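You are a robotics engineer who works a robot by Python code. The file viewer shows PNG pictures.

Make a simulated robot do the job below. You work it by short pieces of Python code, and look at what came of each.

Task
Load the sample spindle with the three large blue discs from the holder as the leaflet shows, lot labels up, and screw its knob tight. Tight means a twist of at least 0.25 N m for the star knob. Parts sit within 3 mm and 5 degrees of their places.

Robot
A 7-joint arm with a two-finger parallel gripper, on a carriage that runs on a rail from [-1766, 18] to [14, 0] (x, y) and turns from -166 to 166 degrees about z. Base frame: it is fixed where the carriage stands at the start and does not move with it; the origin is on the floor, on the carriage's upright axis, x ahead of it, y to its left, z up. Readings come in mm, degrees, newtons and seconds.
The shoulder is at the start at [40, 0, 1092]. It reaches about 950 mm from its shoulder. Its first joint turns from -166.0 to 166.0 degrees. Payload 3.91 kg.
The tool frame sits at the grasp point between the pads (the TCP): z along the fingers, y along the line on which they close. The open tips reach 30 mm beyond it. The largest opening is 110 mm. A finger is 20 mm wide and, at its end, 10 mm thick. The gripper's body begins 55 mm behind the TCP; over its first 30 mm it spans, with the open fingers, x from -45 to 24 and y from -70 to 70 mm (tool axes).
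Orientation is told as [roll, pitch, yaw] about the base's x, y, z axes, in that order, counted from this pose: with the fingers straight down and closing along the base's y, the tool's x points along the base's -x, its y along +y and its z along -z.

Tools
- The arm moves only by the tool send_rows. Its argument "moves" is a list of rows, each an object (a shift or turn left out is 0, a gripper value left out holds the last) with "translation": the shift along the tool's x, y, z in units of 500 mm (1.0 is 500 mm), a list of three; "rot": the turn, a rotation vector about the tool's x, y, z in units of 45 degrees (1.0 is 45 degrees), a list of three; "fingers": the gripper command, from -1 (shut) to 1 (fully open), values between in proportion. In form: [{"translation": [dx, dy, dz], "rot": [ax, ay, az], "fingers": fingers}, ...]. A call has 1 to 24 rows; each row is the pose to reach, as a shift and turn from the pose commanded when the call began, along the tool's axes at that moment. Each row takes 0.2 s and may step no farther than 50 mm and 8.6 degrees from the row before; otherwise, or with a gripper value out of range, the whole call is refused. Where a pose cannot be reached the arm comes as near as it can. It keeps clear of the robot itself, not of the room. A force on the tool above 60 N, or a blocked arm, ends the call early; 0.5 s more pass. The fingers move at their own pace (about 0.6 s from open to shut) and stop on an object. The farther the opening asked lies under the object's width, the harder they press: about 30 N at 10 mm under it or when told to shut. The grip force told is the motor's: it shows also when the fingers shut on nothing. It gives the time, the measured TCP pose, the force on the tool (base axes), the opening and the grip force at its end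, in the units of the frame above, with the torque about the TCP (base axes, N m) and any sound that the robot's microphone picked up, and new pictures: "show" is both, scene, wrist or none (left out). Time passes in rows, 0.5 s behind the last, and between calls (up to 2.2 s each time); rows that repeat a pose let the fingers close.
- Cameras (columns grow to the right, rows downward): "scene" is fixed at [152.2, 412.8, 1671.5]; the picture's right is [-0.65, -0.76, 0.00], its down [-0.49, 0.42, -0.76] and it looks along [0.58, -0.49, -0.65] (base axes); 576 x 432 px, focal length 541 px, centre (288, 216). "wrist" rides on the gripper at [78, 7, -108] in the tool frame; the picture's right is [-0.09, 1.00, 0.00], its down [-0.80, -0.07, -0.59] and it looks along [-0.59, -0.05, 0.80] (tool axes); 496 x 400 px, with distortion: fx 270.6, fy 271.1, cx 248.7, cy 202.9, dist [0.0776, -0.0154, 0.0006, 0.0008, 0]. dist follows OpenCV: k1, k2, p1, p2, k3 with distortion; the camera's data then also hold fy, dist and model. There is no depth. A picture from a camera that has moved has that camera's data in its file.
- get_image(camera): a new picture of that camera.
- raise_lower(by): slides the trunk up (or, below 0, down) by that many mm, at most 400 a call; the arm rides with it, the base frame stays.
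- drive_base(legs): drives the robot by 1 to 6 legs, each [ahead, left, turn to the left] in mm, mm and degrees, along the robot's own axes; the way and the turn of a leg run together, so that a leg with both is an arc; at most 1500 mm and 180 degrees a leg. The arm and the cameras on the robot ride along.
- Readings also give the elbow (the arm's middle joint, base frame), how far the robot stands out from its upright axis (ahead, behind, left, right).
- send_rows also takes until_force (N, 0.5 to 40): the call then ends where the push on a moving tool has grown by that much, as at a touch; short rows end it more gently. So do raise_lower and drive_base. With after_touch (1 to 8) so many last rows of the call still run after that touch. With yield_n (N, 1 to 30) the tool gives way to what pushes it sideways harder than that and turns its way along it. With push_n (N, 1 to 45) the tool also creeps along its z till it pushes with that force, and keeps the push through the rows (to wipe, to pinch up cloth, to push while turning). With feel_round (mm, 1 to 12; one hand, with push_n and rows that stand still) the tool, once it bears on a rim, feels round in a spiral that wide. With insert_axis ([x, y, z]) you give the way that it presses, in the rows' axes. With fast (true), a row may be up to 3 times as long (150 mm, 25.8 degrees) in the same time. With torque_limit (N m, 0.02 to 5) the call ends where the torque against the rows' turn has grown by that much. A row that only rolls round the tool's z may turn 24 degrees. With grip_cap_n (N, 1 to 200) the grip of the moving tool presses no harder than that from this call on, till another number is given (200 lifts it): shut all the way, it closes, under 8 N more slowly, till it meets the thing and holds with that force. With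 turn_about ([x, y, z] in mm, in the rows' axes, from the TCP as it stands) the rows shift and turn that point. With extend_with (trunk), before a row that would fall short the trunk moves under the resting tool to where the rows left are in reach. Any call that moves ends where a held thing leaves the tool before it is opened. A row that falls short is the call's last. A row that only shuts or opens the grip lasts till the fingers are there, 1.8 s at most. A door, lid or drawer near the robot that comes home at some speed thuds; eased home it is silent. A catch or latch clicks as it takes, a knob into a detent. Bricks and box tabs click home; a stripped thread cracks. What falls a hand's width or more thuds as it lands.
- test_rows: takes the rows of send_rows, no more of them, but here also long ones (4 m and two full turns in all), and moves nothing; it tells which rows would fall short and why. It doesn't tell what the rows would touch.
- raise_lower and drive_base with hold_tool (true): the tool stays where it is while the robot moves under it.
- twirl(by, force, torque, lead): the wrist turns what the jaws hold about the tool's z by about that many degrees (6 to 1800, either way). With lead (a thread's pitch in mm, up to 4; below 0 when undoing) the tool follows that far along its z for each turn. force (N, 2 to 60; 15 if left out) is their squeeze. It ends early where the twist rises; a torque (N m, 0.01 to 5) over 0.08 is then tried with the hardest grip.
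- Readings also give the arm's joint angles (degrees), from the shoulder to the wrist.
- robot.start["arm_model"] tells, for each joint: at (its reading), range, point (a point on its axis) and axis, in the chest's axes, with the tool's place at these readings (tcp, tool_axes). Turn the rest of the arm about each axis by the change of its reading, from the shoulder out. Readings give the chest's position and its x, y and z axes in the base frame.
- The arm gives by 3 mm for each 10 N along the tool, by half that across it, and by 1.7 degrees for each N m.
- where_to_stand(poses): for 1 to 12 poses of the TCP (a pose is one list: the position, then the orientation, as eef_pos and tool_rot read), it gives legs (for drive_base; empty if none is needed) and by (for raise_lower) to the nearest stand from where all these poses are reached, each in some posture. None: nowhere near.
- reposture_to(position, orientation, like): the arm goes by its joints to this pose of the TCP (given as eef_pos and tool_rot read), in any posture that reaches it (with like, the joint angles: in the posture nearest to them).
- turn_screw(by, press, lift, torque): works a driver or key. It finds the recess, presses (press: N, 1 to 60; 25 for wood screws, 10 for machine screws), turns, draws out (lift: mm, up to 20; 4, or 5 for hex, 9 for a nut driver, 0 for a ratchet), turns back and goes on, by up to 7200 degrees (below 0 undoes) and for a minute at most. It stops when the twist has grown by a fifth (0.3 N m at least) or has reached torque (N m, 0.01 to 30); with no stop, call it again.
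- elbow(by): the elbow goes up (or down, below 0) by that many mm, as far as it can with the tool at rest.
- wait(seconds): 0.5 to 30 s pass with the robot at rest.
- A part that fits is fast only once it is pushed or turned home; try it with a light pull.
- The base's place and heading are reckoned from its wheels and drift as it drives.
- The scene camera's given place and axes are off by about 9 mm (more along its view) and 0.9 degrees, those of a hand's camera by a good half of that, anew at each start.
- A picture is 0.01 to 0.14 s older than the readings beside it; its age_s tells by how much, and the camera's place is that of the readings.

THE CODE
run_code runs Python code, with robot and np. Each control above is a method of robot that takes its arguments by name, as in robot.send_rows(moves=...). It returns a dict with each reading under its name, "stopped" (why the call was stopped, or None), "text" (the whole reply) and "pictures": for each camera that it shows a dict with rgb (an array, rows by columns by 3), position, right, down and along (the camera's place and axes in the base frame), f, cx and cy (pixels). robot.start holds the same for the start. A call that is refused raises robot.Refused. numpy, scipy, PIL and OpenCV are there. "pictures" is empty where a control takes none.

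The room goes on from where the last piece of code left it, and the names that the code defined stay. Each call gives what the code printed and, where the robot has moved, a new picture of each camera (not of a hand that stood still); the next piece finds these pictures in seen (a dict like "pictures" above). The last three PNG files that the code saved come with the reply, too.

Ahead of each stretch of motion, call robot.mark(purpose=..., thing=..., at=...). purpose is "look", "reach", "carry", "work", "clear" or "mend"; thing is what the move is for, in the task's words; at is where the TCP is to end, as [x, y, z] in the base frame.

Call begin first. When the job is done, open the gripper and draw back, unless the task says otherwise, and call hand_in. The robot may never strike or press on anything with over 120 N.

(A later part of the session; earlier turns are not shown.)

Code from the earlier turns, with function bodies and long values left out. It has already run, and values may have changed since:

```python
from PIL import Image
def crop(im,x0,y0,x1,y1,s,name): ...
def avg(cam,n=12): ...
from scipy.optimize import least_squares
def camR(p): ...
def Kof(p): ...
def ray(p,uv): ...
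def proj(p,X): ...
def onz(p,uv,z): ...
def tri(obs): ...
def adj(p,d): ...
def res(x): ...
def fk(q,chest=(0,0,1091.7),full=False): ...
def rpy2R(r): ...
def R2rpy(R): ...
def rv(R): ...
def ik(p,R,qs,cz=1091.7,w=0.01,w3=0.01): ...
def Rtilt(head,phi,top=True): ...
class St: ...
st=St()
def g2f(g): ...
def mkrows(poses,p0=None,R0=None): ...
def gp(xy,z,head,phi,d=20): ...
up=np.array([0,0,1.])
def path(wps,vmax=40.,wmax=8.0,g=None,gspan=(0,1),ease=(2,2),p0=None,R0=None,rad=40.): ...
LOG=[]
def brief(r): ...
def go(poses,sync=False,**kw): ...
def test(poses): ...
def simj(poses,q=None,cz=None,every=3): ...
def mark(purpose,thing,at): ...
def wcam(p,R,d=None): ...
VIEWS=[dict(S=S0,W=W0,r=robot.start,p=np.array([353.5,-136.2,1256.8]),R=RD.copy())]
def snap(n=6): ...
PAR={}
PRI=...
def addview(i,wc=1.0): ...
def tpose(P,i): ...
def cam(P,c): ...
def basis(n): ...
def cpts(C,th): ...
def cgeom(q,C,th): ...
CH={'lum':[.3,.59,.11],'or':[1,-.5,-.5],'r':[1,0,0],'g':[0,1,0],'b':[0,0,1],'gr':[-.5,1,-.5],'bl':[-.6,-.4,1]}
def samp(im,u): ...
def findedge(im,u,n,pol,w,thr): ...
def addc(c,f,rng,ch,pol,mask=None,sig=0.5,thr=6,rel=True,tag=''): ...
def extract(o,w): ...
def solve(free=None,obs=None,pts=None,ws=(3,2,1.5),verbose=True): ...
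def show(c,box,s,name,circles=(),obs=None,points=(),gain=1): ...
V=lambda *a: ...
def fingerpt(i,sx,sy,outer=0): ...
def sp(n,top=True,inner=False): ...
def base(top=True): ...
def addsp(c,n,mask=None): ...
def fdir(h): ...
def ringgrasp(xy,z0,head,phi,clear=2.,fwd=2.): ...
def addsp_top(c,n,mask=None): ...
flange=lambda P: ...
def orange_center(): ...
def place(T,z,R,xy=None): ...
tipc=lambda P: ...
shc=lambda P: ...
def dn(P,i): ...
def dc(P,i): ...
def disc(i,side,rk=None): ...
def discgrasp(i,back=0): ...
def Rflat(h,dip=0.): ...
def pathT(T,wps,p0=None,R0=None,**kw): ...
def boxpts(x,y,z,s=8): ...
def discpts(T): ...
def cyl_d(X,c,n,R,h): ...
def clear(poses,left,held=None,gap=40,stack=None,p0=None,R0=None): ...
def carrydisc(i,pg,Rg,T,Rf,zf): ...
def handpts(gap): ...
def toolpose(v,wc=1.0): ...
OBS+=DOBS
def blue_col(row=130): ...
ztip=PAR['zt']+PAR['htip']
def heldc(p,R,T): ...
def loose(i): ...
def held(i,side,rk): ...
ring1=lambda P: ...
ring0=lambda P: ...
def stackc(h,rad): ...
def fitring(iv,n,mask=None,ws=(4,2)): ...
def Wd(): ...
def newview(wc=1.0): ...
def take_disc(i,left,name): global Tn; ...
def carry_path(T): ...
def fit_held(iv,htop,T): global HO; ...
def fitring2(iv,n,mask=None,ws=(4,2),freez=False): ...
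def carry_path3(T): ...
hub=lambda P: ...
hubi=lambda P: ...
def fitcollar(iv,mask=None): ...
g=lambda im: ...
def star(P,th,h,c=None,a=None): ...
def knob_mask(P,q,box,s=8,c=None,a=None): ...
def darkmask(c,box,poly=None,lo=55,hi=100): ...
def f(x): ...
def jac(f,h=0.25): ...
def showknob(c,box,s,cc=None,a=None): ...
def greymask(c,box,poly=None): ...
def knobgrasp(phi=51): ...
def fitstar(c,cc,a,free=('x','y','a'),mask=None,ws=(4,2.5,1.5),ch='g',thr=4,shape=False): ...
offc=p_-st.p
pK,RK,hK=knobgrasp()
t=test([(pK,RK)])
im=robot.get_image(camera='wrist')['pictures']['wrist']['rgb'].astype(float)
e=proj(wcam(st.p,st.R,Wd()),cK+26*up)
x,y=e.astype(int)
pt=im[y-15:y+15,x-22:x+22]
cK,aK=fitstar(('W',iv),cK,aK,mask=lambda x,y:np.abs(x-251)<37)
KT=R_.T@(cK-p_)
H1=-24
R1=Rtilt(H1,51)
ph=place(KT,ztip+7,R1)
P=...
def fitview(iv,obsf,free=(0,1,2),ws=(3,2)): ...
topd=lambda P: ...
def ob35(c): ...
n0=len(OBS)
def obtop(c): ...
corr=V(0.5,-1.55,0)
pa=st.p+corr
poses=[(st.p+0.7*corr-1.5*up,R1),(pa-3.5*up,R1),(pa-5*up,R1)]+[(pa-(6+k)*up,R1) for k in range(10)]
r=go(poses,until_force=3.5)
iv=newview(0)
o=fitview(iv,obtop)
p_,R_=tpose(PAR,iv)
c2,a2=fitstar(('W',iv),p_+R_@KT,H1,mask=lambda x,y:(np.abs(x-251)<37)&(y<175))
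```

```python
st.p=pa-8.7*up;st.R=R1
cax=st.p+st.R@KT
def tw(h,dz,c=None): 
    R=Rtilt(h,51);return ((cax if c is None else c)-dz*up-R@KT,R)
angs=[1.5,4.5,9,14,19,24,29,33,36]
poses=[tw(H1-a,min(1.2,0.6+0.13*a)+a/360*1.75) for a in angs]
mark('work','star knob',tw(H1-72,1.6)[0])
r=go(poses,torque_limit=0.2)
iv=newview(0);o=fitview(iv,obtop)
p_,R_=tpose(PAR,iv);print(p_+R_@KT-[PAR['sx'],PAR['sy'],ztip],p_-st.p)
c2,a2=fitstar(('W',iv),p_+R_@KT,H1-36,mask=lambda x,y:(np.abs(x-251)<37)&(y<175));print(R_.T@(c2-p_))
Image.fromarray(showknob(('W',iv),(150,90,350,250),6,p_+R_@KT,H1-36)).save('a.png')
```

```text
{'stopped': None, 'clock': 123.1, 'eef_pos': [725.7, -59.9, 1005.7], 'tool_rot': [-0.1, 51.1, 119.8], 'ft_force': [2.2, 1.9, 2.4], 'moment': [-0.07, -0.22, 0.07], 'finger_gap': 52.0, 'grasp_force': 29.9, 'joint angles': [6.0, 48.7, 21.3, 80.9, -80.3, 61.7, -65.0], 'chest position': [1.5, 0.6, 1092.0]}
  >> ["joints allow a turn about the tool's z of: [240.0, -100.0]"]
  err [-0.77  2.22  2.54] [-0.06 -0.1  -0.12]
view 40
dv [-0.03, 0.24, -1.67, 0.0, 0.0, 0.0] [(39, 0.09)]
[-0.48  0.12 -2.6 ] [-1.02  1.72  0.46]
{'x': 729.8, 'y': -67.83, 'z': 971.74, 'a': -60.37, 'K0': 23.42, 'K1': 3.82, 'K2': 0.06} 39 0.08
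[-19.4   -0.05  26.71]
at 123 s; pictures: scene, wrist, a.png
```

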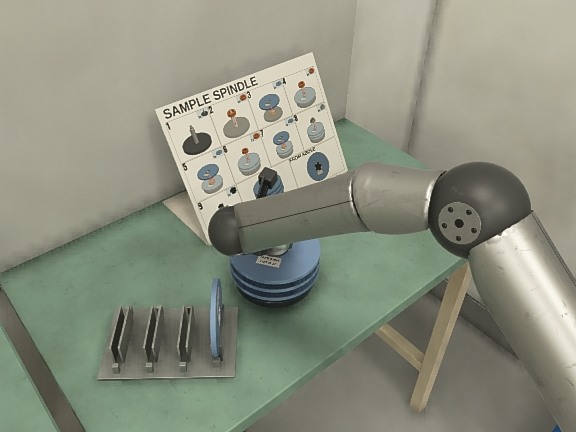

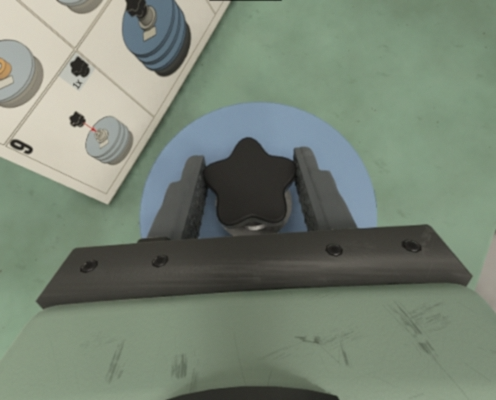

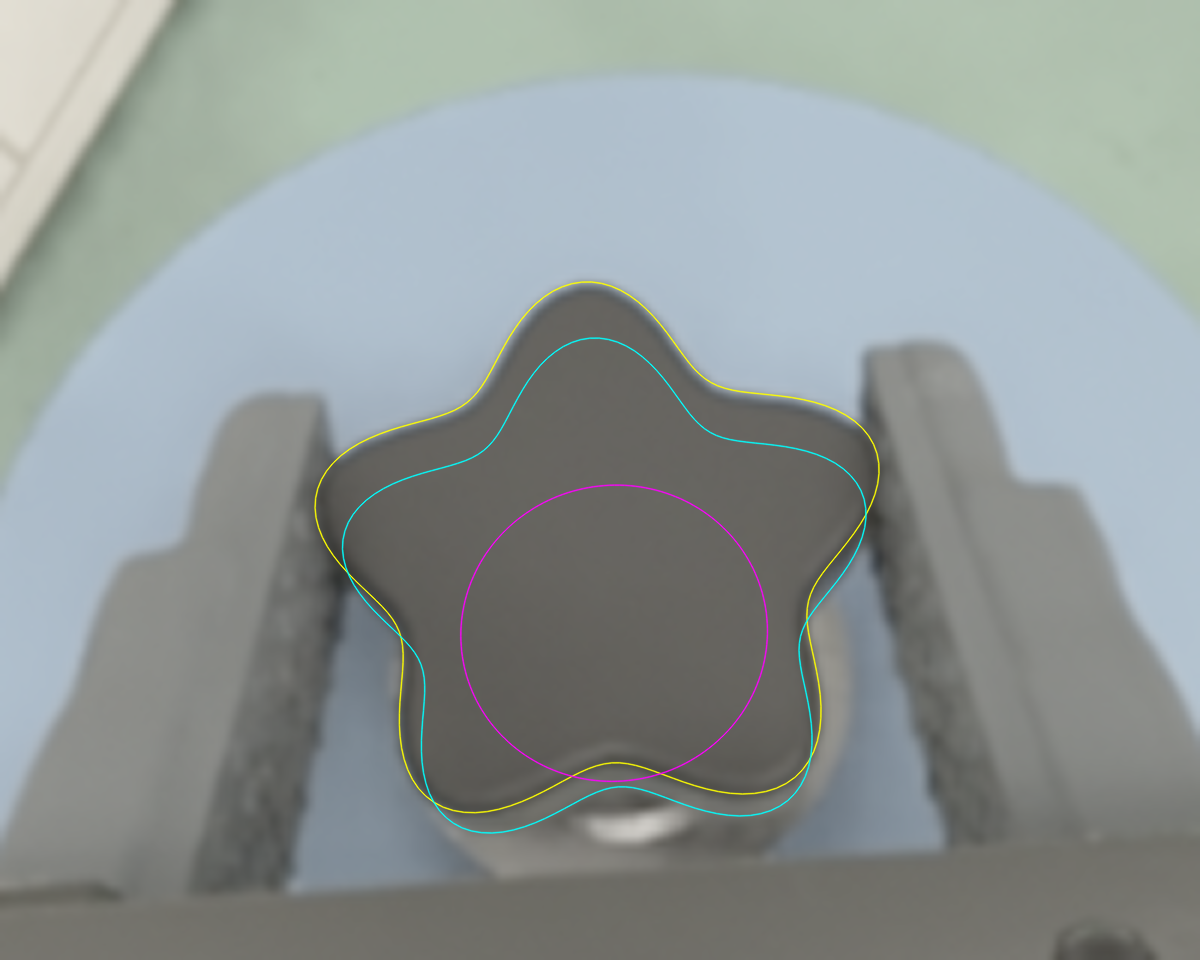

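```python
cax=cax+V(0.3,0.3,0)
poses=[tw(H1-36-a,1.2-0.5*a/36+(36+a)/360*1.75) for a in [2.5,7,12.5,18,23.5,29,33.5,36]]
mark('work','star knob',poses[-1][0])
r=go(poses,torque_limit=0.2)
iv=newview(0);o=fitview(iv,obtop)
p_,R_=tpose(PAR,iv);kb=p_+R_@KT;print(kb-[PAR['sx'],PAR['sy'],ztip],p_-st.p)
Rv=lambda h:Rtilt(h,0)
pv=V(PAR['sx'],PAR['sy'],kb[2]+39.5+1.5)
P=path([(st.p+24*up,Rtilt(-92,46)),(pv+24*up,Rtilt(-34,4)),(pv+6*up,Rv(-24))],vmax=16,wmax=8.2,ease=(1,1),rad=14)
print(len(P),test(P));q=simj(P)
P2=[(pv,Rv(-24-a)) for a in range(0,289,24)];simj(P2,q);print(test(P+P2))
```

```text
{'stopped': None, 'clock': 125.0, 'eef_pos': [730.4, -60.0, 1004.8], 'tool_rot': [0.0, 51.1, 83.5], 'ft_force': [-5.8, 1.6, 3.9], 'moment': [0.02, -0.1, -0.01], 'finger_gap': 52.0, 'grasp_force': 30.0, 'joint angles': [-1.7, 66.9, 17.7, 42.5, -63.9, 94.1, -63.4], 'chest position': [-0.1, -0.1, 1092.3]}
  >> ["joints allow a turn about the tool's z of: [240.0, -110.0]"]
  err [-1.58  0.67  1.32] [-0.1   0.01 -0.5 ]
view 41
dv [0.03, 1.14, -1.26, 0.0, 0.0, 0.0] [(39, 0.1)]
[-0.45  0.   -2.93] [-1.17  1.29 -0.19]
13 every row is in reach
0 [ 732.  -61. 1011.] [ -1.  65.  18.  45. -63.  92. -64.] dq 2.0 e 0.0
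3 [ 732.  -62. 1029.] [  5.  56.  23.  56. -58.  81. -77.] dq 6.0 e 0.0
6 [ 731.  -65. 1032.] [ 13.  53.  30.  60. -50.  73. -99.] dq 8.0 e 0.0
9 [ 731.  -67. 1035.] [  20.   55.   37.   56.  -40.   74. -126.] dq 9.0 e 0.0
12 [ 730.  -68. 1018.] [  21.   60.   39.   48.  -34.   80. -148.] dq 4.0 e 0.0
0 [ 730.  -68. 1012.] [  20.   60.   38.   49.  -33.   79. -148.] dq 1.0 e 0.0
3 [ 730.  -68. 1012.] [ 15.  58.  23.  49. -20.  77. -81.] dq 22.0 e 0.0
6 [ 730.  -68. 1012.] [  9.  56.   9.  49.  -8.  75. -14.] dq 22.0 e 0.0
9 [ 730.  -68. 1012.] [ 4. 56. -4. 49.  3. 75. 53.] dq 22.0 e 0.0
12 [ 730.  -68. 1012.] [ -1.  57. -16.  49.  13.  76. 121.] dq 23.0 e 0.0
would fall short: row 23 (row 23: the arm is stretched; short by 2.0 mm and 306.0 degrees; another posture of the arm reaches the last pose; with extend_with the robot looks for a place from which the rows are in reach)
at 125 s; pictures: scene, wrist
```

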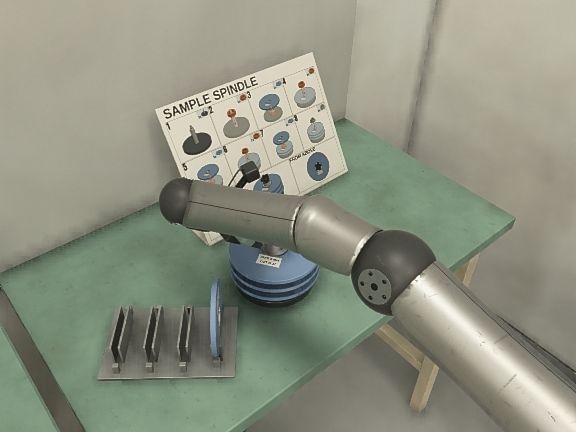

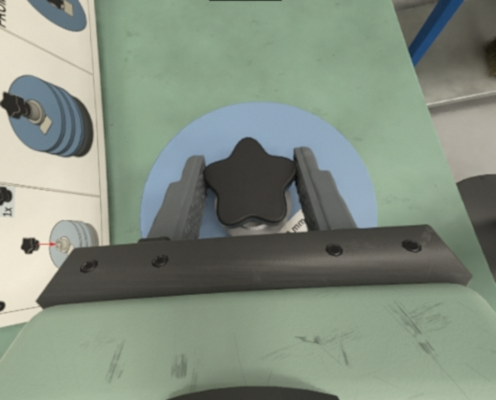

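```python
pv=V(PAR['sx']-0.4,PAR['sy'],kb[2]+39.5+1.0)
P=[(st.p,st.R,72)]+pathT(V(0,0,19),[(pv-19*up,Rv(-24))],wmax=8.2,ease=(1,1))
mark('reach','star knob',pv)
r=go(P); iv=newview()
def obtop(c): addc(c,topd,(0,360),'bl',-1,lambda x,y:(y<140)|((y<205)&(np.abs(x-252)>128)))
def obtopv(c): addc(c,topd,(0,360),'bl',-1,lambda x,y:(y<140)|((y<200)&(np.abs(x-252)>122)))
o=fitview(iv,obtopv,ws=(5,3,2));p_,R_=tpose(PAR,iv);print(p_-st.p)
c2,a2=fitstar(('W',iv),kb,-24,free='xyza',ch='lum');print(c2-[PAR['sx'],PAR['sy'],ztip],R_.T@(c2-p_))
Image.fromarray(showknob(('W',iv),(150,90,350,250),6,c2,a2)).save('a.png');show(('W',iv),(80,30,420,260),4,'b.png',obs=o,circles=[stackc(104.5,19.8),stackc(87.8,27.9)])
Image.fromarray(showknob(('S',iv),(245,205,305,265),16,c2,a2)).save('c.png')
```

```text
{'stopped': None, 'clock': 128.7, 'eef_pos': [730.1, -67.6, 1013.2], 'tool_rot': [-0.4, 0.1, 155.8], 'ft_force': [-0.5, 0.3, -0.4], 'moment': [0.02, -0.01, 0.0], 'finger_gap': 72.0, 'grasp_force': 0.0, 'joint angles': [23.6, 62.6, 47.9, 49.3, -41.5, 81.1, -144.8], 'chest position': [0.9, -0.3, 1092.5]}
  >> ["joints allow a turn about the tool's z of: [340.0, -30.0]"]
  err [0.16 0.42 1.29] [ 0.32 -0.25 -0.2 ]
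view 42
dv [0.73, -0.45, -1.54, 0.0, 0.0, 0.0] [(26, 0.11)]
[ 0.31 -0.51 -0.63]
{'x': 729.34, 'y': -67.74, 'z': 971.62, 'a': -24.67, 'K0': 23.42, 'K1': 3.82, 'K2': 0.06} 72 0.16
[-1.    0.28 -2.73] [-1.17 -0.14 39.67]
at 129 s; pictures: scene, wrist, a.png, b.png, c.png
```

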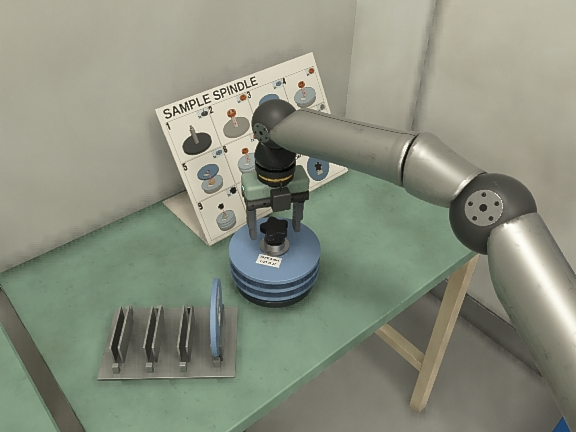

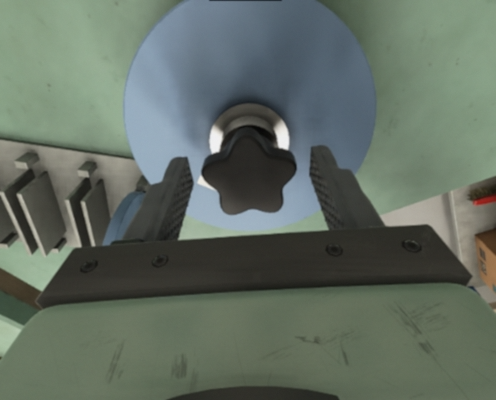

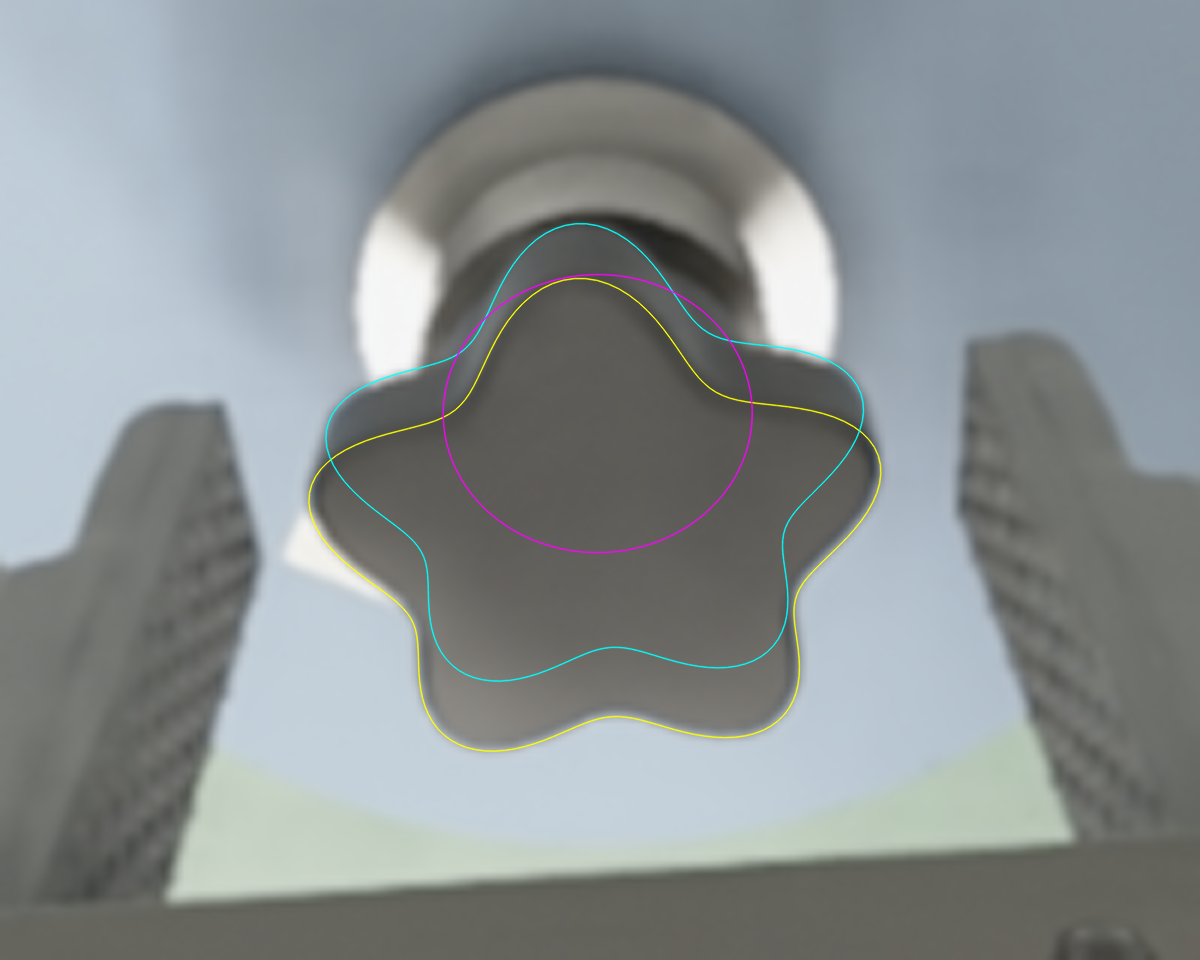

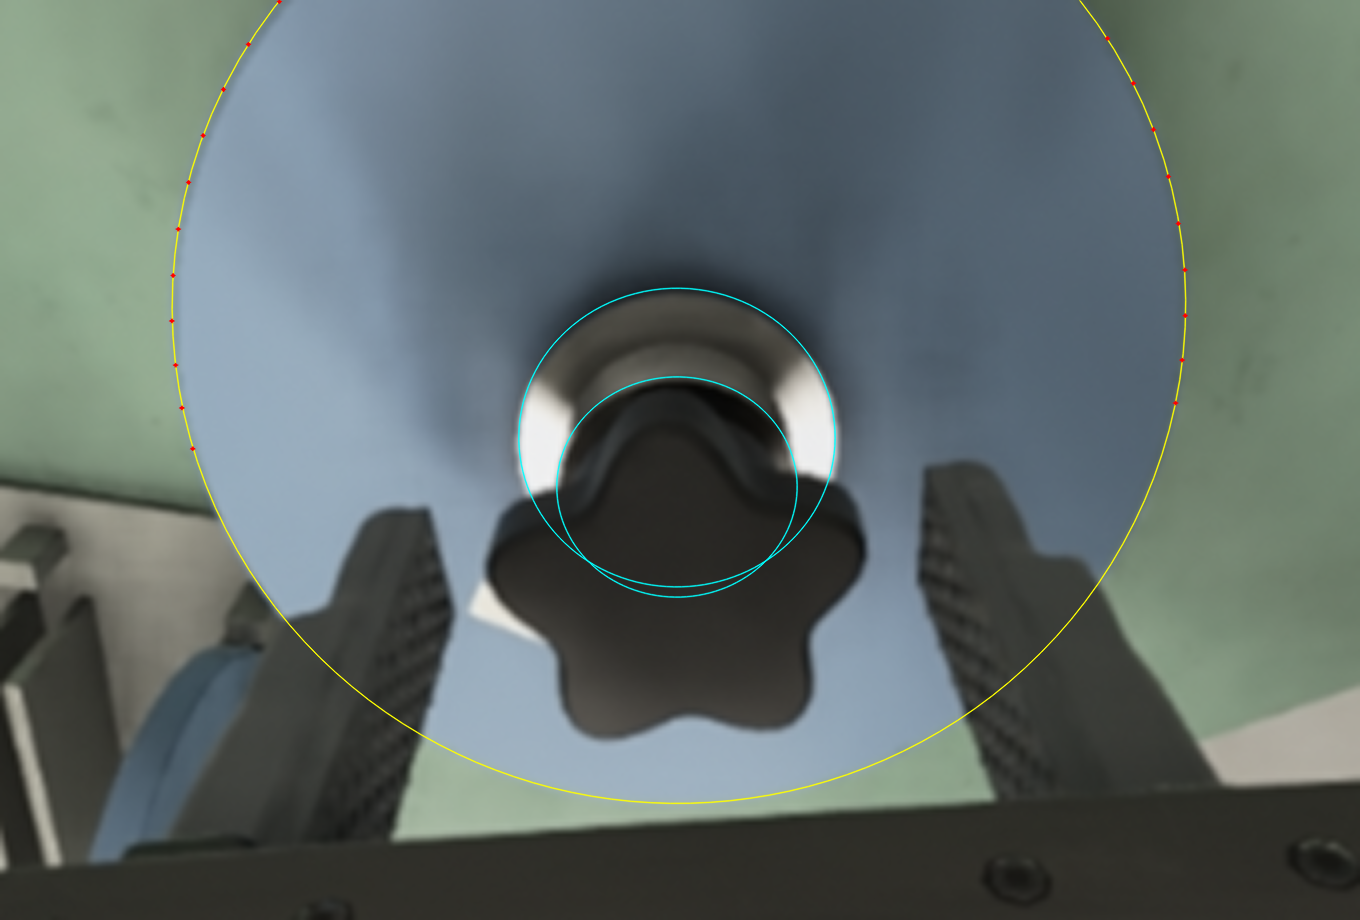

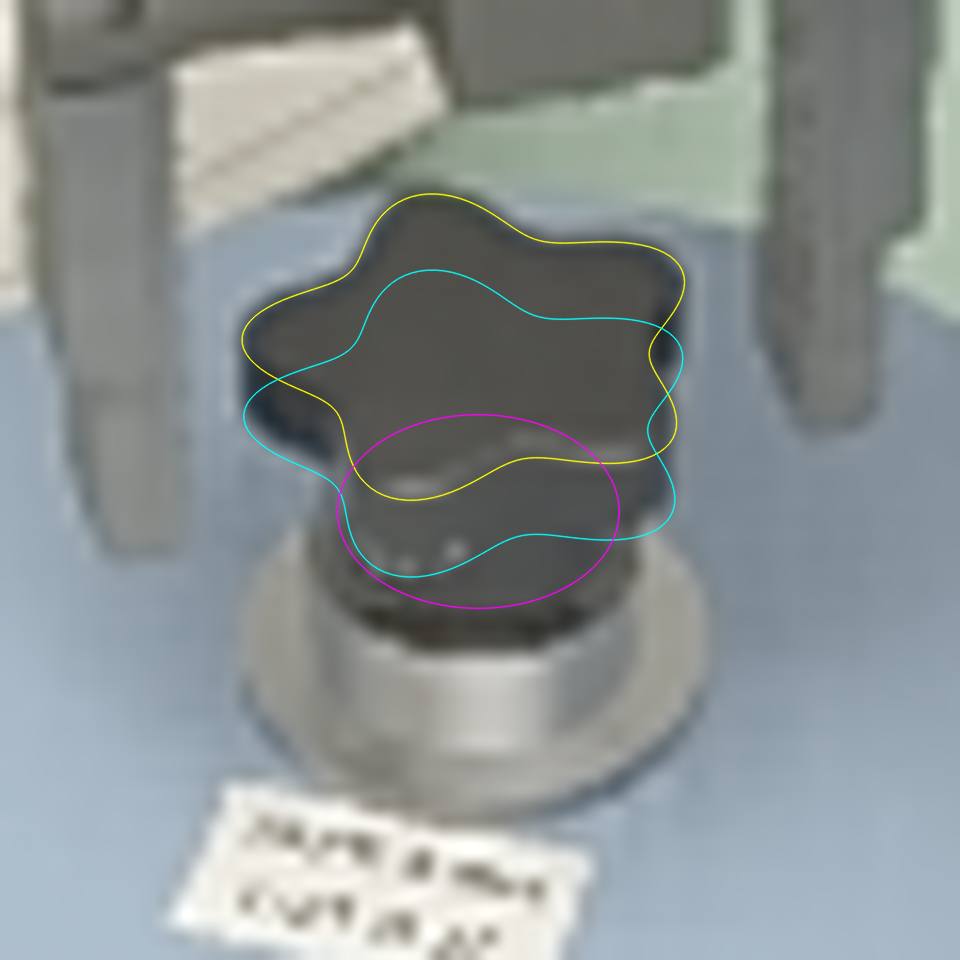

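```python
st.h=-24.
def roll(steps,dz=0.,g=None,pre=None,dxy=(0,0),**kw):
    """steps: degrees per row, clockwise from above positive; dz: mm down over the call"""
    a=np.cumsum(steps);tot=a[-1];rows=[] if pre is None else [{'fingers':g2f(pre)}]
    d=V(dxy[0],dxy[1],-dz)
    for x in a: rows.append({'translation':[float(u) for u in st.R.T@d*x/tot/500],'rot':[0,0,float(x/45)]})
    r=robot.send_rows(moves=rows,**kw);st.last=r;LOG.append(r);brief(r)
    if r['stopped']:
        Rm=rpy2R(r['tool_rot']);hm=np.degrees(np.arctan2(Rm[1,0],Rm[0,0]));done=(st.h-hm+5)%360-5;st.h-=done;st.p=st.p+d*done/tot;print('turned',done)
    else: st.h-=tot;st.p=st.p+d
    st.R=Rv(st.h);print('  err',np.array(r['eef_pos'])-st.p,rv(rpy2R(r['tool_rot'])@st.R.T));return r
def knobstate(a0=None,z0=None,pic=True):
    global c2,a2
    iv=newview();PAR[f'v{iv}_2']=-1.5;o=fitview(iv,obtopv,ws=(5,3,2));p_,R_=tpose(PAR,iv)
    gap=st.last['finger_gap']
    c2,a2=fitstar(('W',iv),V(PAR['sx']-.6,PAR['sy'],p_[2]-39.5 if z0 is None else z0),st.h if a0 is None else a0,free='xyza',ch='lum',mask=(lambda x,y:np.abs(x-251)<38) if gap<58 else None)
    print('knob',c2-[PAR['sx'],PAR['sy'],PAR['zt']],'in tool',R_.T@(c2-p_),'lobe',(a2-st.h+36)%72-36)
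    if pic: Image.fromarray(np.hstack([showknob(('W',iv),(170,90,330,250),5,c2,a2),showknob(('S',iv),(250,212,300,262),16,c2,a2)])).save('a.png')
    return iv
mark('work','star knob',st.p-1.4*up)
r=go([(st.p-0.6*fdir(-24),Rv(-24.5),0)]);st.h=-24.5
STEPS=[8,17]+[23.8]*10+[17,8]
try: r=roll(STEPS,dz=1.5,torque_limit=0.2)
except robot.Refused as ex: print('refused',ex)
knobstate()
```

```text
{'stopped': None, 'clock': 129.5, 'eef_pos': [730.0, -67.3, 1013.5], 'tool_rot': [-0.2, 0.2, 155.5], 'ft_force': [6.7, 0.1, -0.2], 'moment': [0.04, 0.06, 0.02], 'finger_gap': 52.3, 'grasp_force': 30.3, 'joint angles': [23.7, 62.4, 47.8, 49.7, -41.5, 80.9, -144.3], 'chest position': [1.2, -0.4, 1092.5]}
  >> ["joints allow a turn about the tool's z of: [340.0, -30.0]"]
  err [0.6  0.48 1.59] [ 0.1  -0.26  0.  ]
{'stopped': None, 'clock': 132.7, 'eef_pos': [730.7, -67.4, 1011.9], 'tool_rot': [-0.3, -0.1, -132.7], 'ft_force': [2.4, 2.3, -0.1], 'moment': [-0.02, 0.07, 0.04], 'finger_gap': 52.3, 'grasp_force': 29.8, 'joint angles': [5.9, 55.9, 0.5, 49.1, -0.3, 75.0, 127.1], 'chest position': [1.0, -0.3, 1092.4]}
  >> ["joints allow a turn about the tool's z of: [50.0, -320.0]"]
  err [1.3  0.38 1.49] [ 0.13  0.29 -0.2 ]
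view 43
dv [0.12, 0.24, -1.29, 0.0, 0.0, 0.0] [(26, 0.11)]
{'x': 729.52, 'y': -68.26, 'z': 969.9, 'a': -313.3, 'K0': 23.42, 'K1': 3.82, 'K2': 0.06} 57 0.11
knob [ -0.82  -0.25 110.06] in tool [-0.72 -0.05 40.2 ] lobe -0.7970296398203232
at 133 s; pictures: scene, wrist, a.png
```

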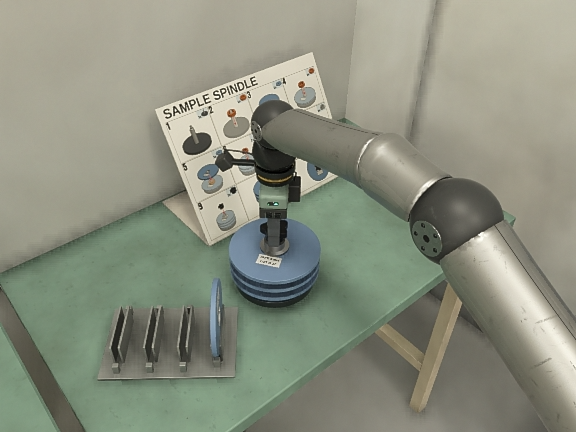

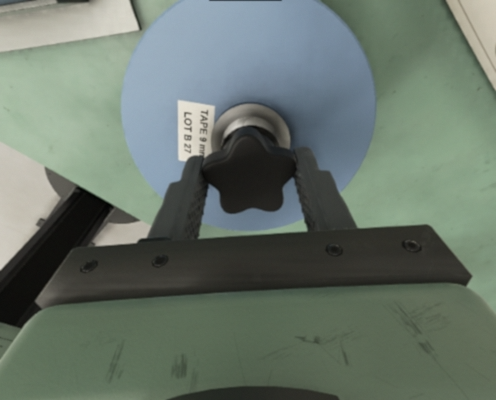

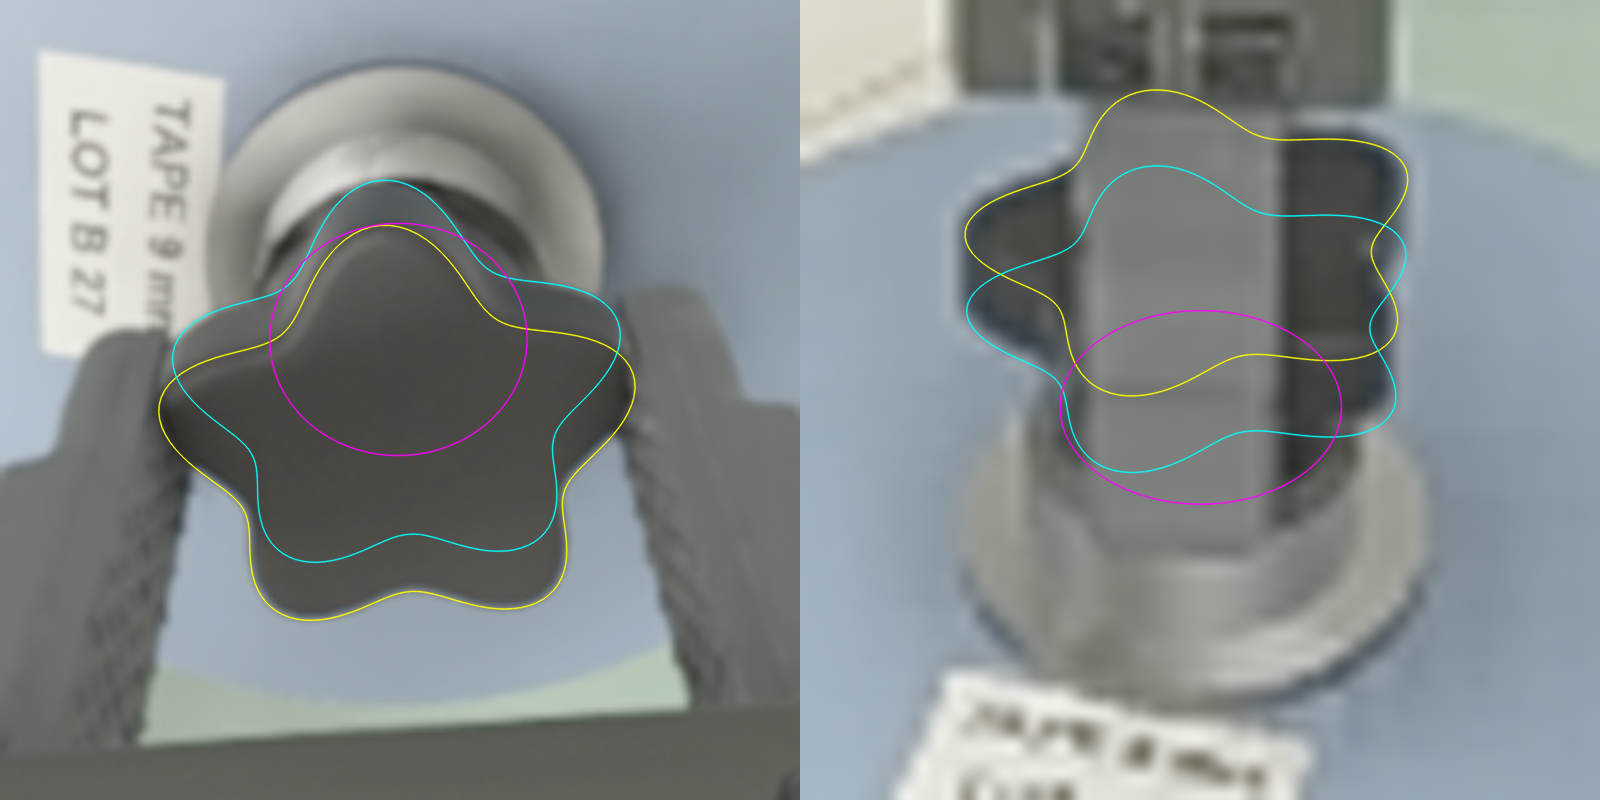

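```python
def back(): return roll([-s_ for s_ in STEPS],pre=64)
mark('work','star knob',st.p-1.6*up)
r=roll([-s_ for s_ in STEPS],pre=64,dxy=(0.5,0.15)); knobstate(pic=False)
r=roll(STEPS,dz=1.6,pre=0,torque_limit=0.2)
if not r['stopped']:
    knobstate(pic=False); r=back()
iv=knobstate()
crop(g(VIEWS[iv]['S']['rgb']),250,212,300,262,16,'b.png')
```

```text
{'stopped': None, 'clock': 136.4, 'eef_pos': [730.6, -67.8, 1010.4], 'tool_rot': [0.2, -0.2, 155.5], 'ft_force': [-0.5, -1.1, -0.3], 'moment': [-0.01, 0.03, 0.01], 'finger_gap': 64.2, 'grasp_force': 0.0, 'joint angles': [23.6, 63.3, 48.9, 49.0, -42.9, 81.7, -144.0], 'chest position': [-0.7, -0.5, 1093.4]}
  >> ["joints allow a turn about the tool's z of: [340.0, -30.0]"]
  err [ 0.7  -0.17 -0.01] [-0.1   0.26  0.  ]
view 44
dv [0.12, -0.71, -0.82, 0.0, 0.0, 0.0] [(26, 0.15)]
{'x': 729.3, 'y': -67.83, 'z': 970.1, 'a': -25.26, 'K0': 23.42, 'K1': 3.82, 'K2': 0.06} 72 0.15
knob [ -1.05   0.19 110.26] in tool [-0.76 -0.36 39.13] lobe -0.762892604053306
{'stopped': None, 'clock': 140.1, 'eef_pos': [730.6, -67.2, 1009.6], 'tool_rot': [-0.1, 0.0, -132.8], 'ft_force': [1.6, 0.7, 0.4], 'moment': [-0.01, -0.03, 0.04], 'finger_gap': 52.3, 'grasp_force': 30.0, 'joint angles': [5.9, 56.0, 0.7, 49.4, -0.5, 74.7, 127.4], 'chest position': [0.1, -0.5, 1093.2]}
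  >> ["joints allow a turn about the tool's z of: [50.0, -320.0]"]
  err [0.7  0.43 0.79] [ 0.07  0.07 -0.3 ]
view 45
dv [0.52, -0.03, -1.02, 0.0, 0.0, 0.0] [(26, 0.12)]
{'x': 729.53, 'y': -68.36, 'z': 968.42, 'a': -313.48, 'K0': 23.42, 'K1': 3.82, 'K2': 0.06} 57 0.11
knob [ -0.81  -0.34 108.58] in tool [-1.11 -0.11 39.68] lobe -0.9761310815399611
{'stopped': None, 'clock': 143.8, 'eef_pos': [729.9, -68.0, 1010.9], 'tool_rot': [-0.1, -0.2, 155.8], 'ft_force': [0.4, 0.2, 0.0], 'moment': [0.0, 0.02, 0.06], 'finger_gap': 64.4, 'grasp_force': 0.0, 'joint angles': [23.9, 63.3, 49.4, 49.3, -43.2, 81.6, -144.0], 'chest position': [-0.0, -0.6, 1093.6]}
  >> ["joints allow a turn about the tool's z of: [340.0, -30.0]"]
  err [ 0.   -0.37  2.09] [0.17 0.14 0.3 ]
view 46
dv [0.25, -0.3, -0.34, 0.0, 0.0, 0.0] [(25, 0.14)]
{'x': 729.39, 'y': -67.81, 'z': 968.88, 'a': -25.26, 'K0': 23.42, 'K1': 3.82, 'K2': 0.06} 72 0.21
knob [ -0.95   0.21 109.04] in tool [-0.6  -0.17 40.62] lobe -0.7636797152683528
at 144 s; pictures: scene, wrist, a.png, b.png
```

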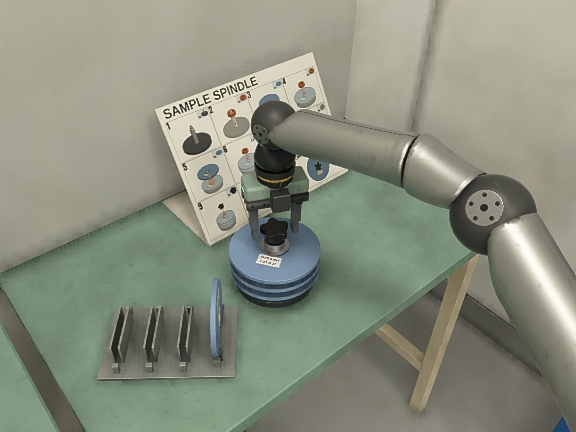

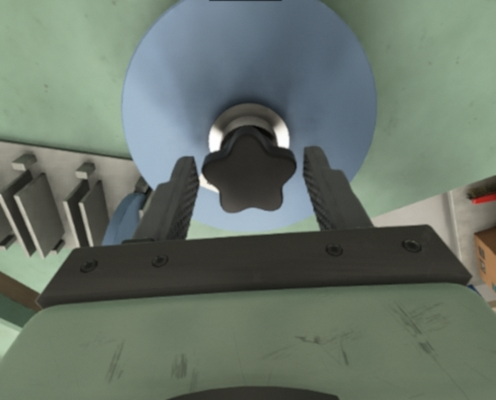

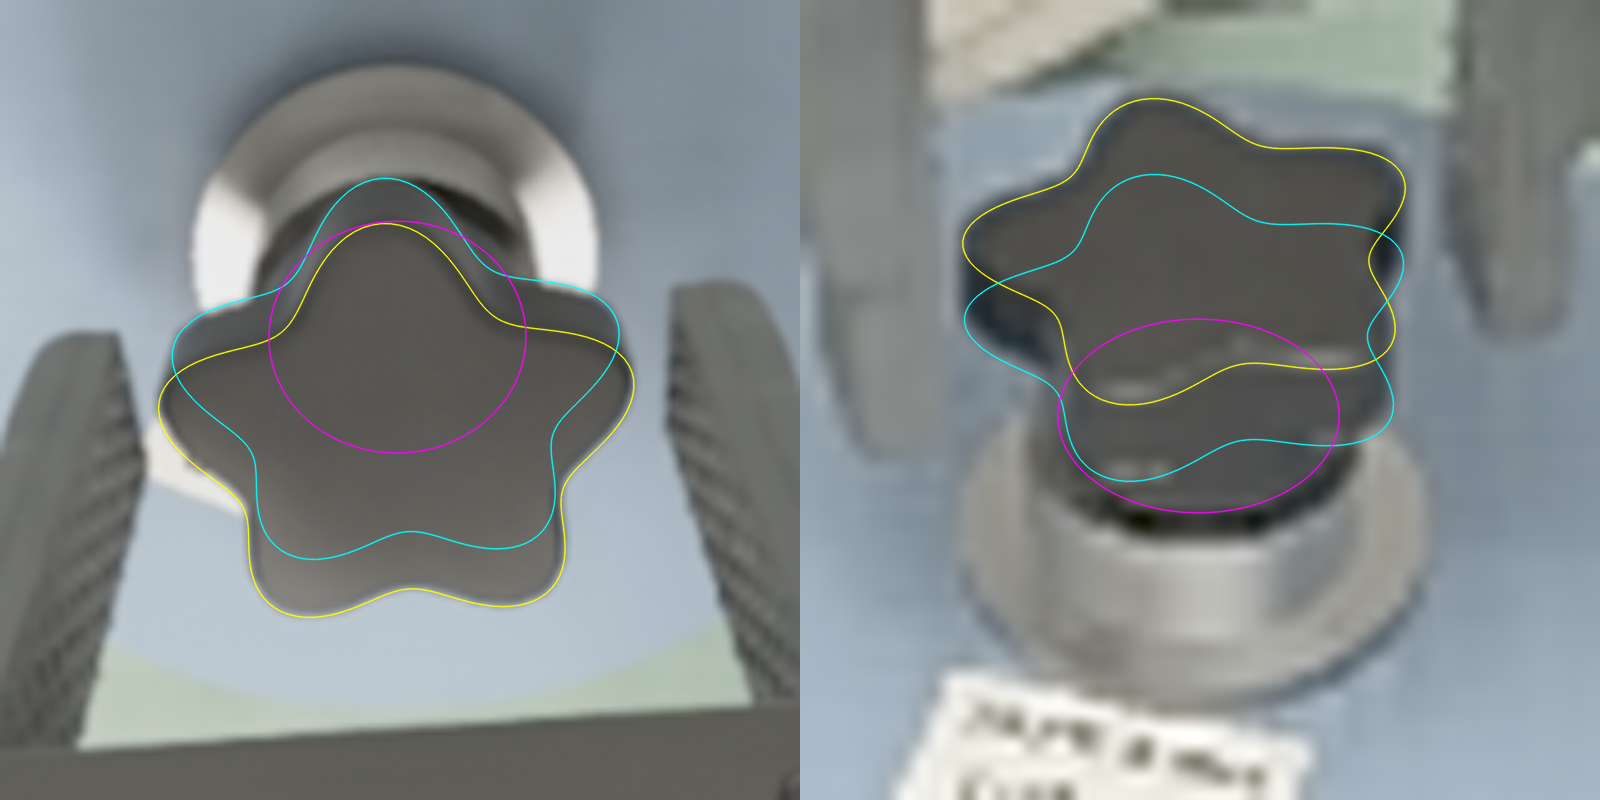

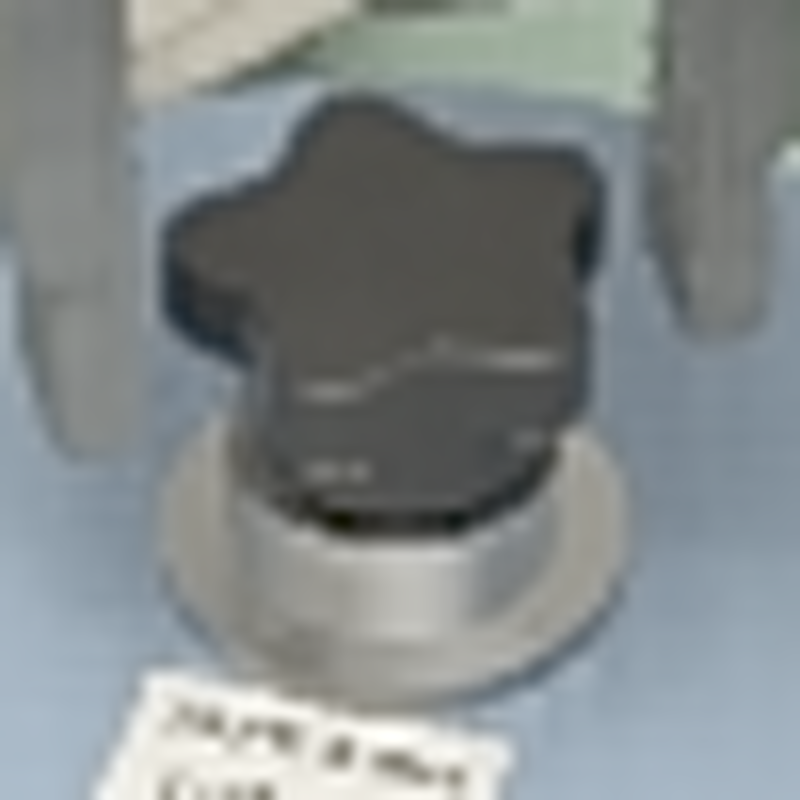

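```python
mark('work','star knob',st.p-2.8*up)
r=roll(STEPS,dz=1.4,pre=0,torque_limit=0.2)
if not r['stopped']:
    knobstate(pic=False); r=back(); knobstate(pic=False)
    r=roll([7]+[13]*21+[8],dz=1.4,pre=0,torque_limit=0.18)
iv=knobstate()
```

```text
{'stopped': None, 'clock': 147.4, 'eef_pos': [728.6, -67.7, 1009.8], 'tool_rot': [-0.1, 0.0, -132.9], 'ft_force': [2.6, 1.3, 3.2], 'moment': [-0.05, -0.01, 0.02], 'finger_gap': 52.2, 'grasp_force': 30.2, 'joint angles': [6.0, 55.9, 0.9, 49.6, -0.8, 74.5, 127.6], 'chest position': [-0.0, -0.5, 1093.3]}
  >> ["joints allow a turn about the tool's z of: [50.0, -320.0]"]
  err [-1.3  -0.07  2.39] [ 0.07  0.07 -0.4 ]
view 47
dv [0.66, -0.02, -0.69, 0.0, 0.0, 0.0] [(26, 0.14)]
{'x': 729.45, 'y': -68.43, 'z': 966.98, 'a': -313.89, 'K0': 23.42, 'K1': 3.82, 'K2': 0.06} 57 0.1
knob [ -0.89  -0.42 107.14] in tool [-0.76 -0.18 41.03] lobe -1.3918224116675901
{'stopped': None, 'clock': 151.5, 'eef_pos': [729.3, -68.2, 1007.5], 'tool_rot': [0.3, 0.0, 155.5], 'ft_force': [0.1, -0.2, 0.0], 'moment': [-0.02, 0.01, 0.03], 'finger_gap': 64.0, 'grasp_force': 0.1, 'joint angles': [23.5, 62.7, 47.5, 49.8, -41.8, 80.7, -144.2], 'chest position': [-0.1, -0.5, 1093.1]}
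  >> ["joints allow a turn about the tool's z of: [340.0, -30.0]"]
  err [-0.6  -0.57  0.09] [-0.27  0.12 -0.  ]
view 48
dv [-0.07, -0.08, -1.3, 0.0, 0.0, 0.0] [(26, 0.14)]
{'x': 729.34, 'y': -67.76, 'z': 967.24, 'a': -26.15, 'K0': 23.42, 'K1': 3.82, 'K2': 0.06} 72 0.16
knob [ -1.     0.26 107.4 ] in tool [-0.13 -0.61 39.2 ] lobe -1.6510469030460797
{'stopped': None, 'clock': 156.9, 'eef_pos': [728.9, -67.7, 1006.8], 'tool_rot': [0.2, 0.0, -132.5], 'ft_force': [-1.5, -0.4, -0.2], 'moment': [-0.02, -0.2, 0.04], 'finger_gap': 52.4, 'grasp_force': 30.4, 'joint angles': [5.1, 55.8, -1.1, 50.1, 0.8, 73.9, 126.7], 'chest position': [0.0, -0.7, 1091.6]}
  >> ["joints allow a turn about the tool's z of: [50.0, -320.0]"]
  err [-1.   -0.07  0.79] [-0.14 -0.15 -0.  ]
view 49
dv [0.33, -0.64, -1.73, 0.0, 0.0, 0.0] [(26, 0.12)]
{'x': 729.38, 'y': -68.53, 'z': 965.33, 'a': -314.26, 'K0': 23.42, 'K1': 3.82, 'K2': 0.06} 56 0.1
knob [ -0.96  -0.51 105.5 ] in tool [-0.31 -0.34 39.55] lobe -1.7641356343850703
at 157 s; pictures: scene, wrist, a.png
```

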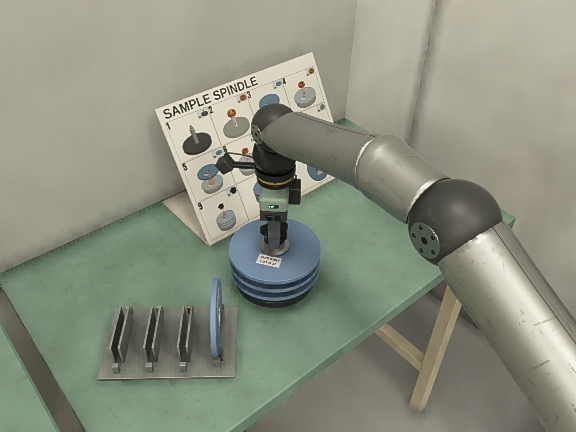

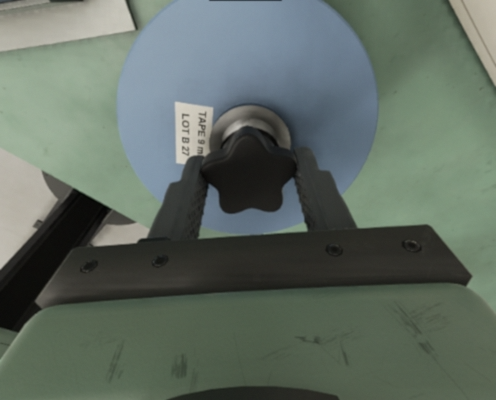

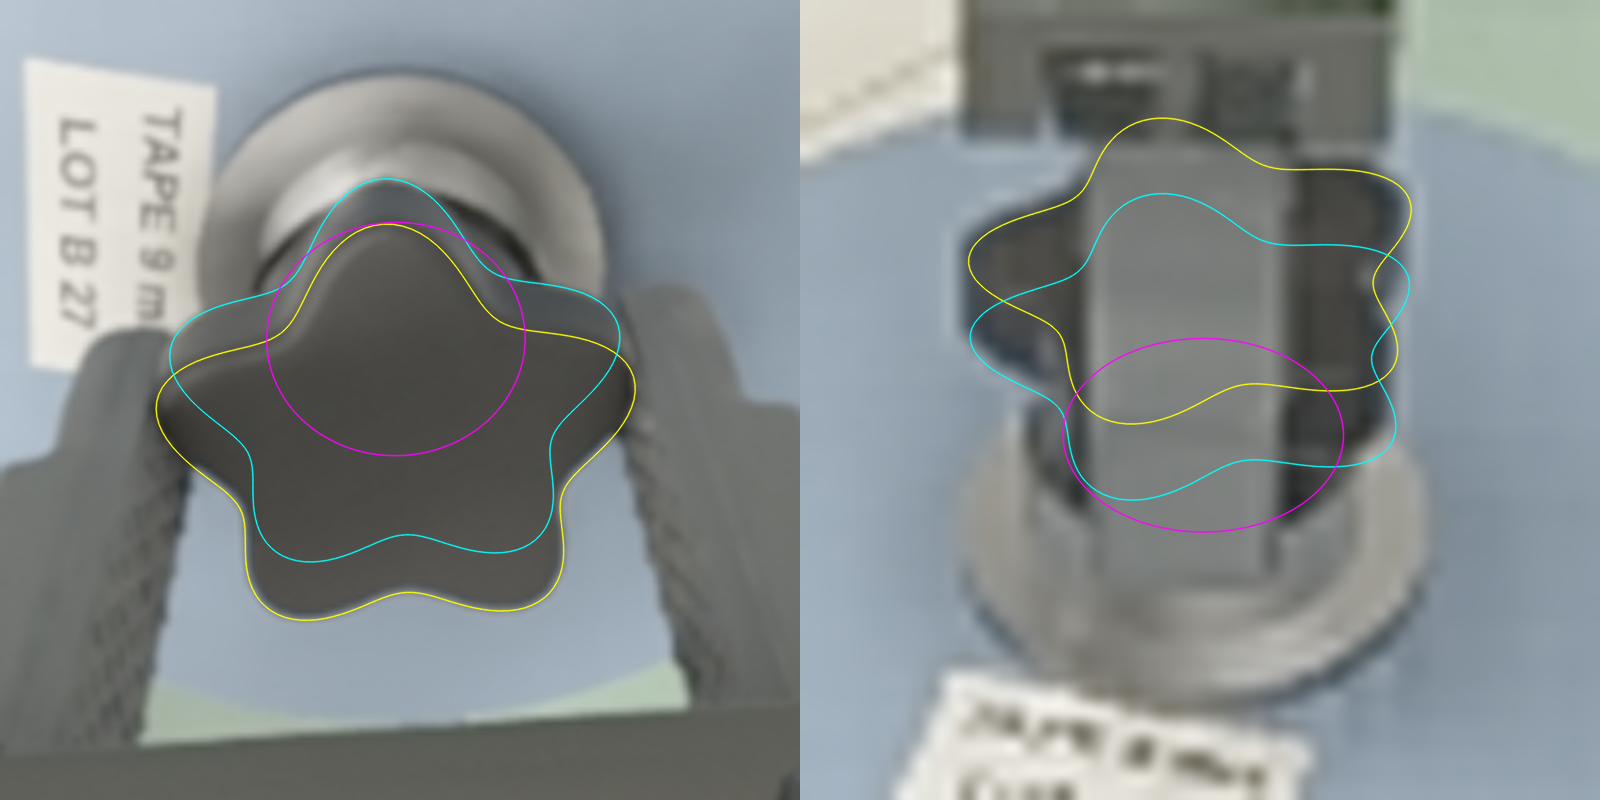

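```python
mark('work','star knob',st.p-1.0*up)
r=roll([-s_*286.5/288 for s_ in STEPS],pre=64); knobstate(pic=False); ivpre=len(VIEWS)-1
r=roll([4]+[6.4]*22,dz=0.7,pre=0,torque_limit=0.25)
if not r['stopped'] and r['moment'][2]<0.12:
    r=roll([5.97]*24,dz=0.7,torque_limit=0.25)
iv=knobstate()
```

```text
{'stopped': None, 'clock': 160.6, 'eef_pos': [728.7, -67.8, 1007.5], 'tool_rot': [0.2, -0.1, 154.1], 'ft_force': [-0.2, -0.1, -0.6], 'moment': [0.04, 0.03, 0.0], 'finger_gap': 64.3, 'grasp_force': 0.0, 'joint angles': [23.6, 63.0, 48.1, 49.8, -42.4, 80.9, -142.5], 'chest position': [-0.3, -1.3, 1092.1]}
  >> ["joints allow a turn about the tool's z of: [340.0, -30.0]"]
  err [-1.2  -0.17  1.49] [-0.14  0.18  0.1 ]
view 50
dv [-0.03, -0.05, -1.15, 0.0, 0.0, 0.0] [(26, 0.15)]
{'x': 729.33, 'y': -67.77, 'z': 965.86, 'a': -26.43, 'K0': 23.42, 'K1': 3.82, 'K2': 0.06} 72 0.16
knob [ -1.02   0.25 106.02] in tool [ 0.27 -0.48 39.76] lobe -0.43178578859962613
{'stopped': None, 'clock': 165.9, 'eef_pos': [731.0, -67.5, 1006.0], 'tool_rot': [0.2, -0.1, 9.4], 'ft_force': [0.8, 0.8, 0.0], 'moment': [-0.03, -0.08, 0.03], 'finger_gap': 52.1, 'grasp_force': 29.7, 'joint angles': [15.9, 58.0, 25.4, 49.6, -21.9, 76.0, -5.7], 'chest position': [-0.1, 0.5, 1090.2]}
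  >> ["joints allow a turn about the tool's z of: [190.0, -180.0]"]
  err [1.1  0.13 0.69] [ 0.21 -0.07  0.2 ]
{'stopped': 'stopped in row 15: the torque grew by the amount asked; the commanded pose is now the measured one', 'clock': 169.5, 'eef_pos': [730.7, -68.0, 1005.6], 'tool_rot': [0.1, -0.1, -74.5], 'ft_force': [1.8, 0.2, 0.0], 'moment': [0.0, 0.22, -0.25], 'finger_gap': 52.1, 'grasp_force': 30.4, 'joint angles': [10.0, 56.3, 10.5, 50.0, -9.1, 74.2, 72.9], 'chest position': [-0.1, 0.5, 1090.3]}
  >> ["joints allow a turn about the tool's z of: [110.0, -260.0]", 'stopped in row 15: the torque grew by the amount asked; the commanded pose is now the measured one']
turned 83.69999999999987
  err [ 0.8  -0.37  0.7 ] [-0.07 -0.12  0.  ]
view 51
dv [0.33, 0.15, -1.12, 0.0, 0.0, 0.0] [(27, 0.11)]
{'x': 730.18, 'y': -68.48, 'z': 964.56, 'a': -254.94, 'K0': 23.42, 'K1': 3.82, 'K2': 0.06} 56 0.08
knob [ -0.17  -0.46 104.72] in tool [-0.17 -0.15 39.87] lobe -0.4405374517972689
at 169 s; pictures: scene, wrist, a.png
```

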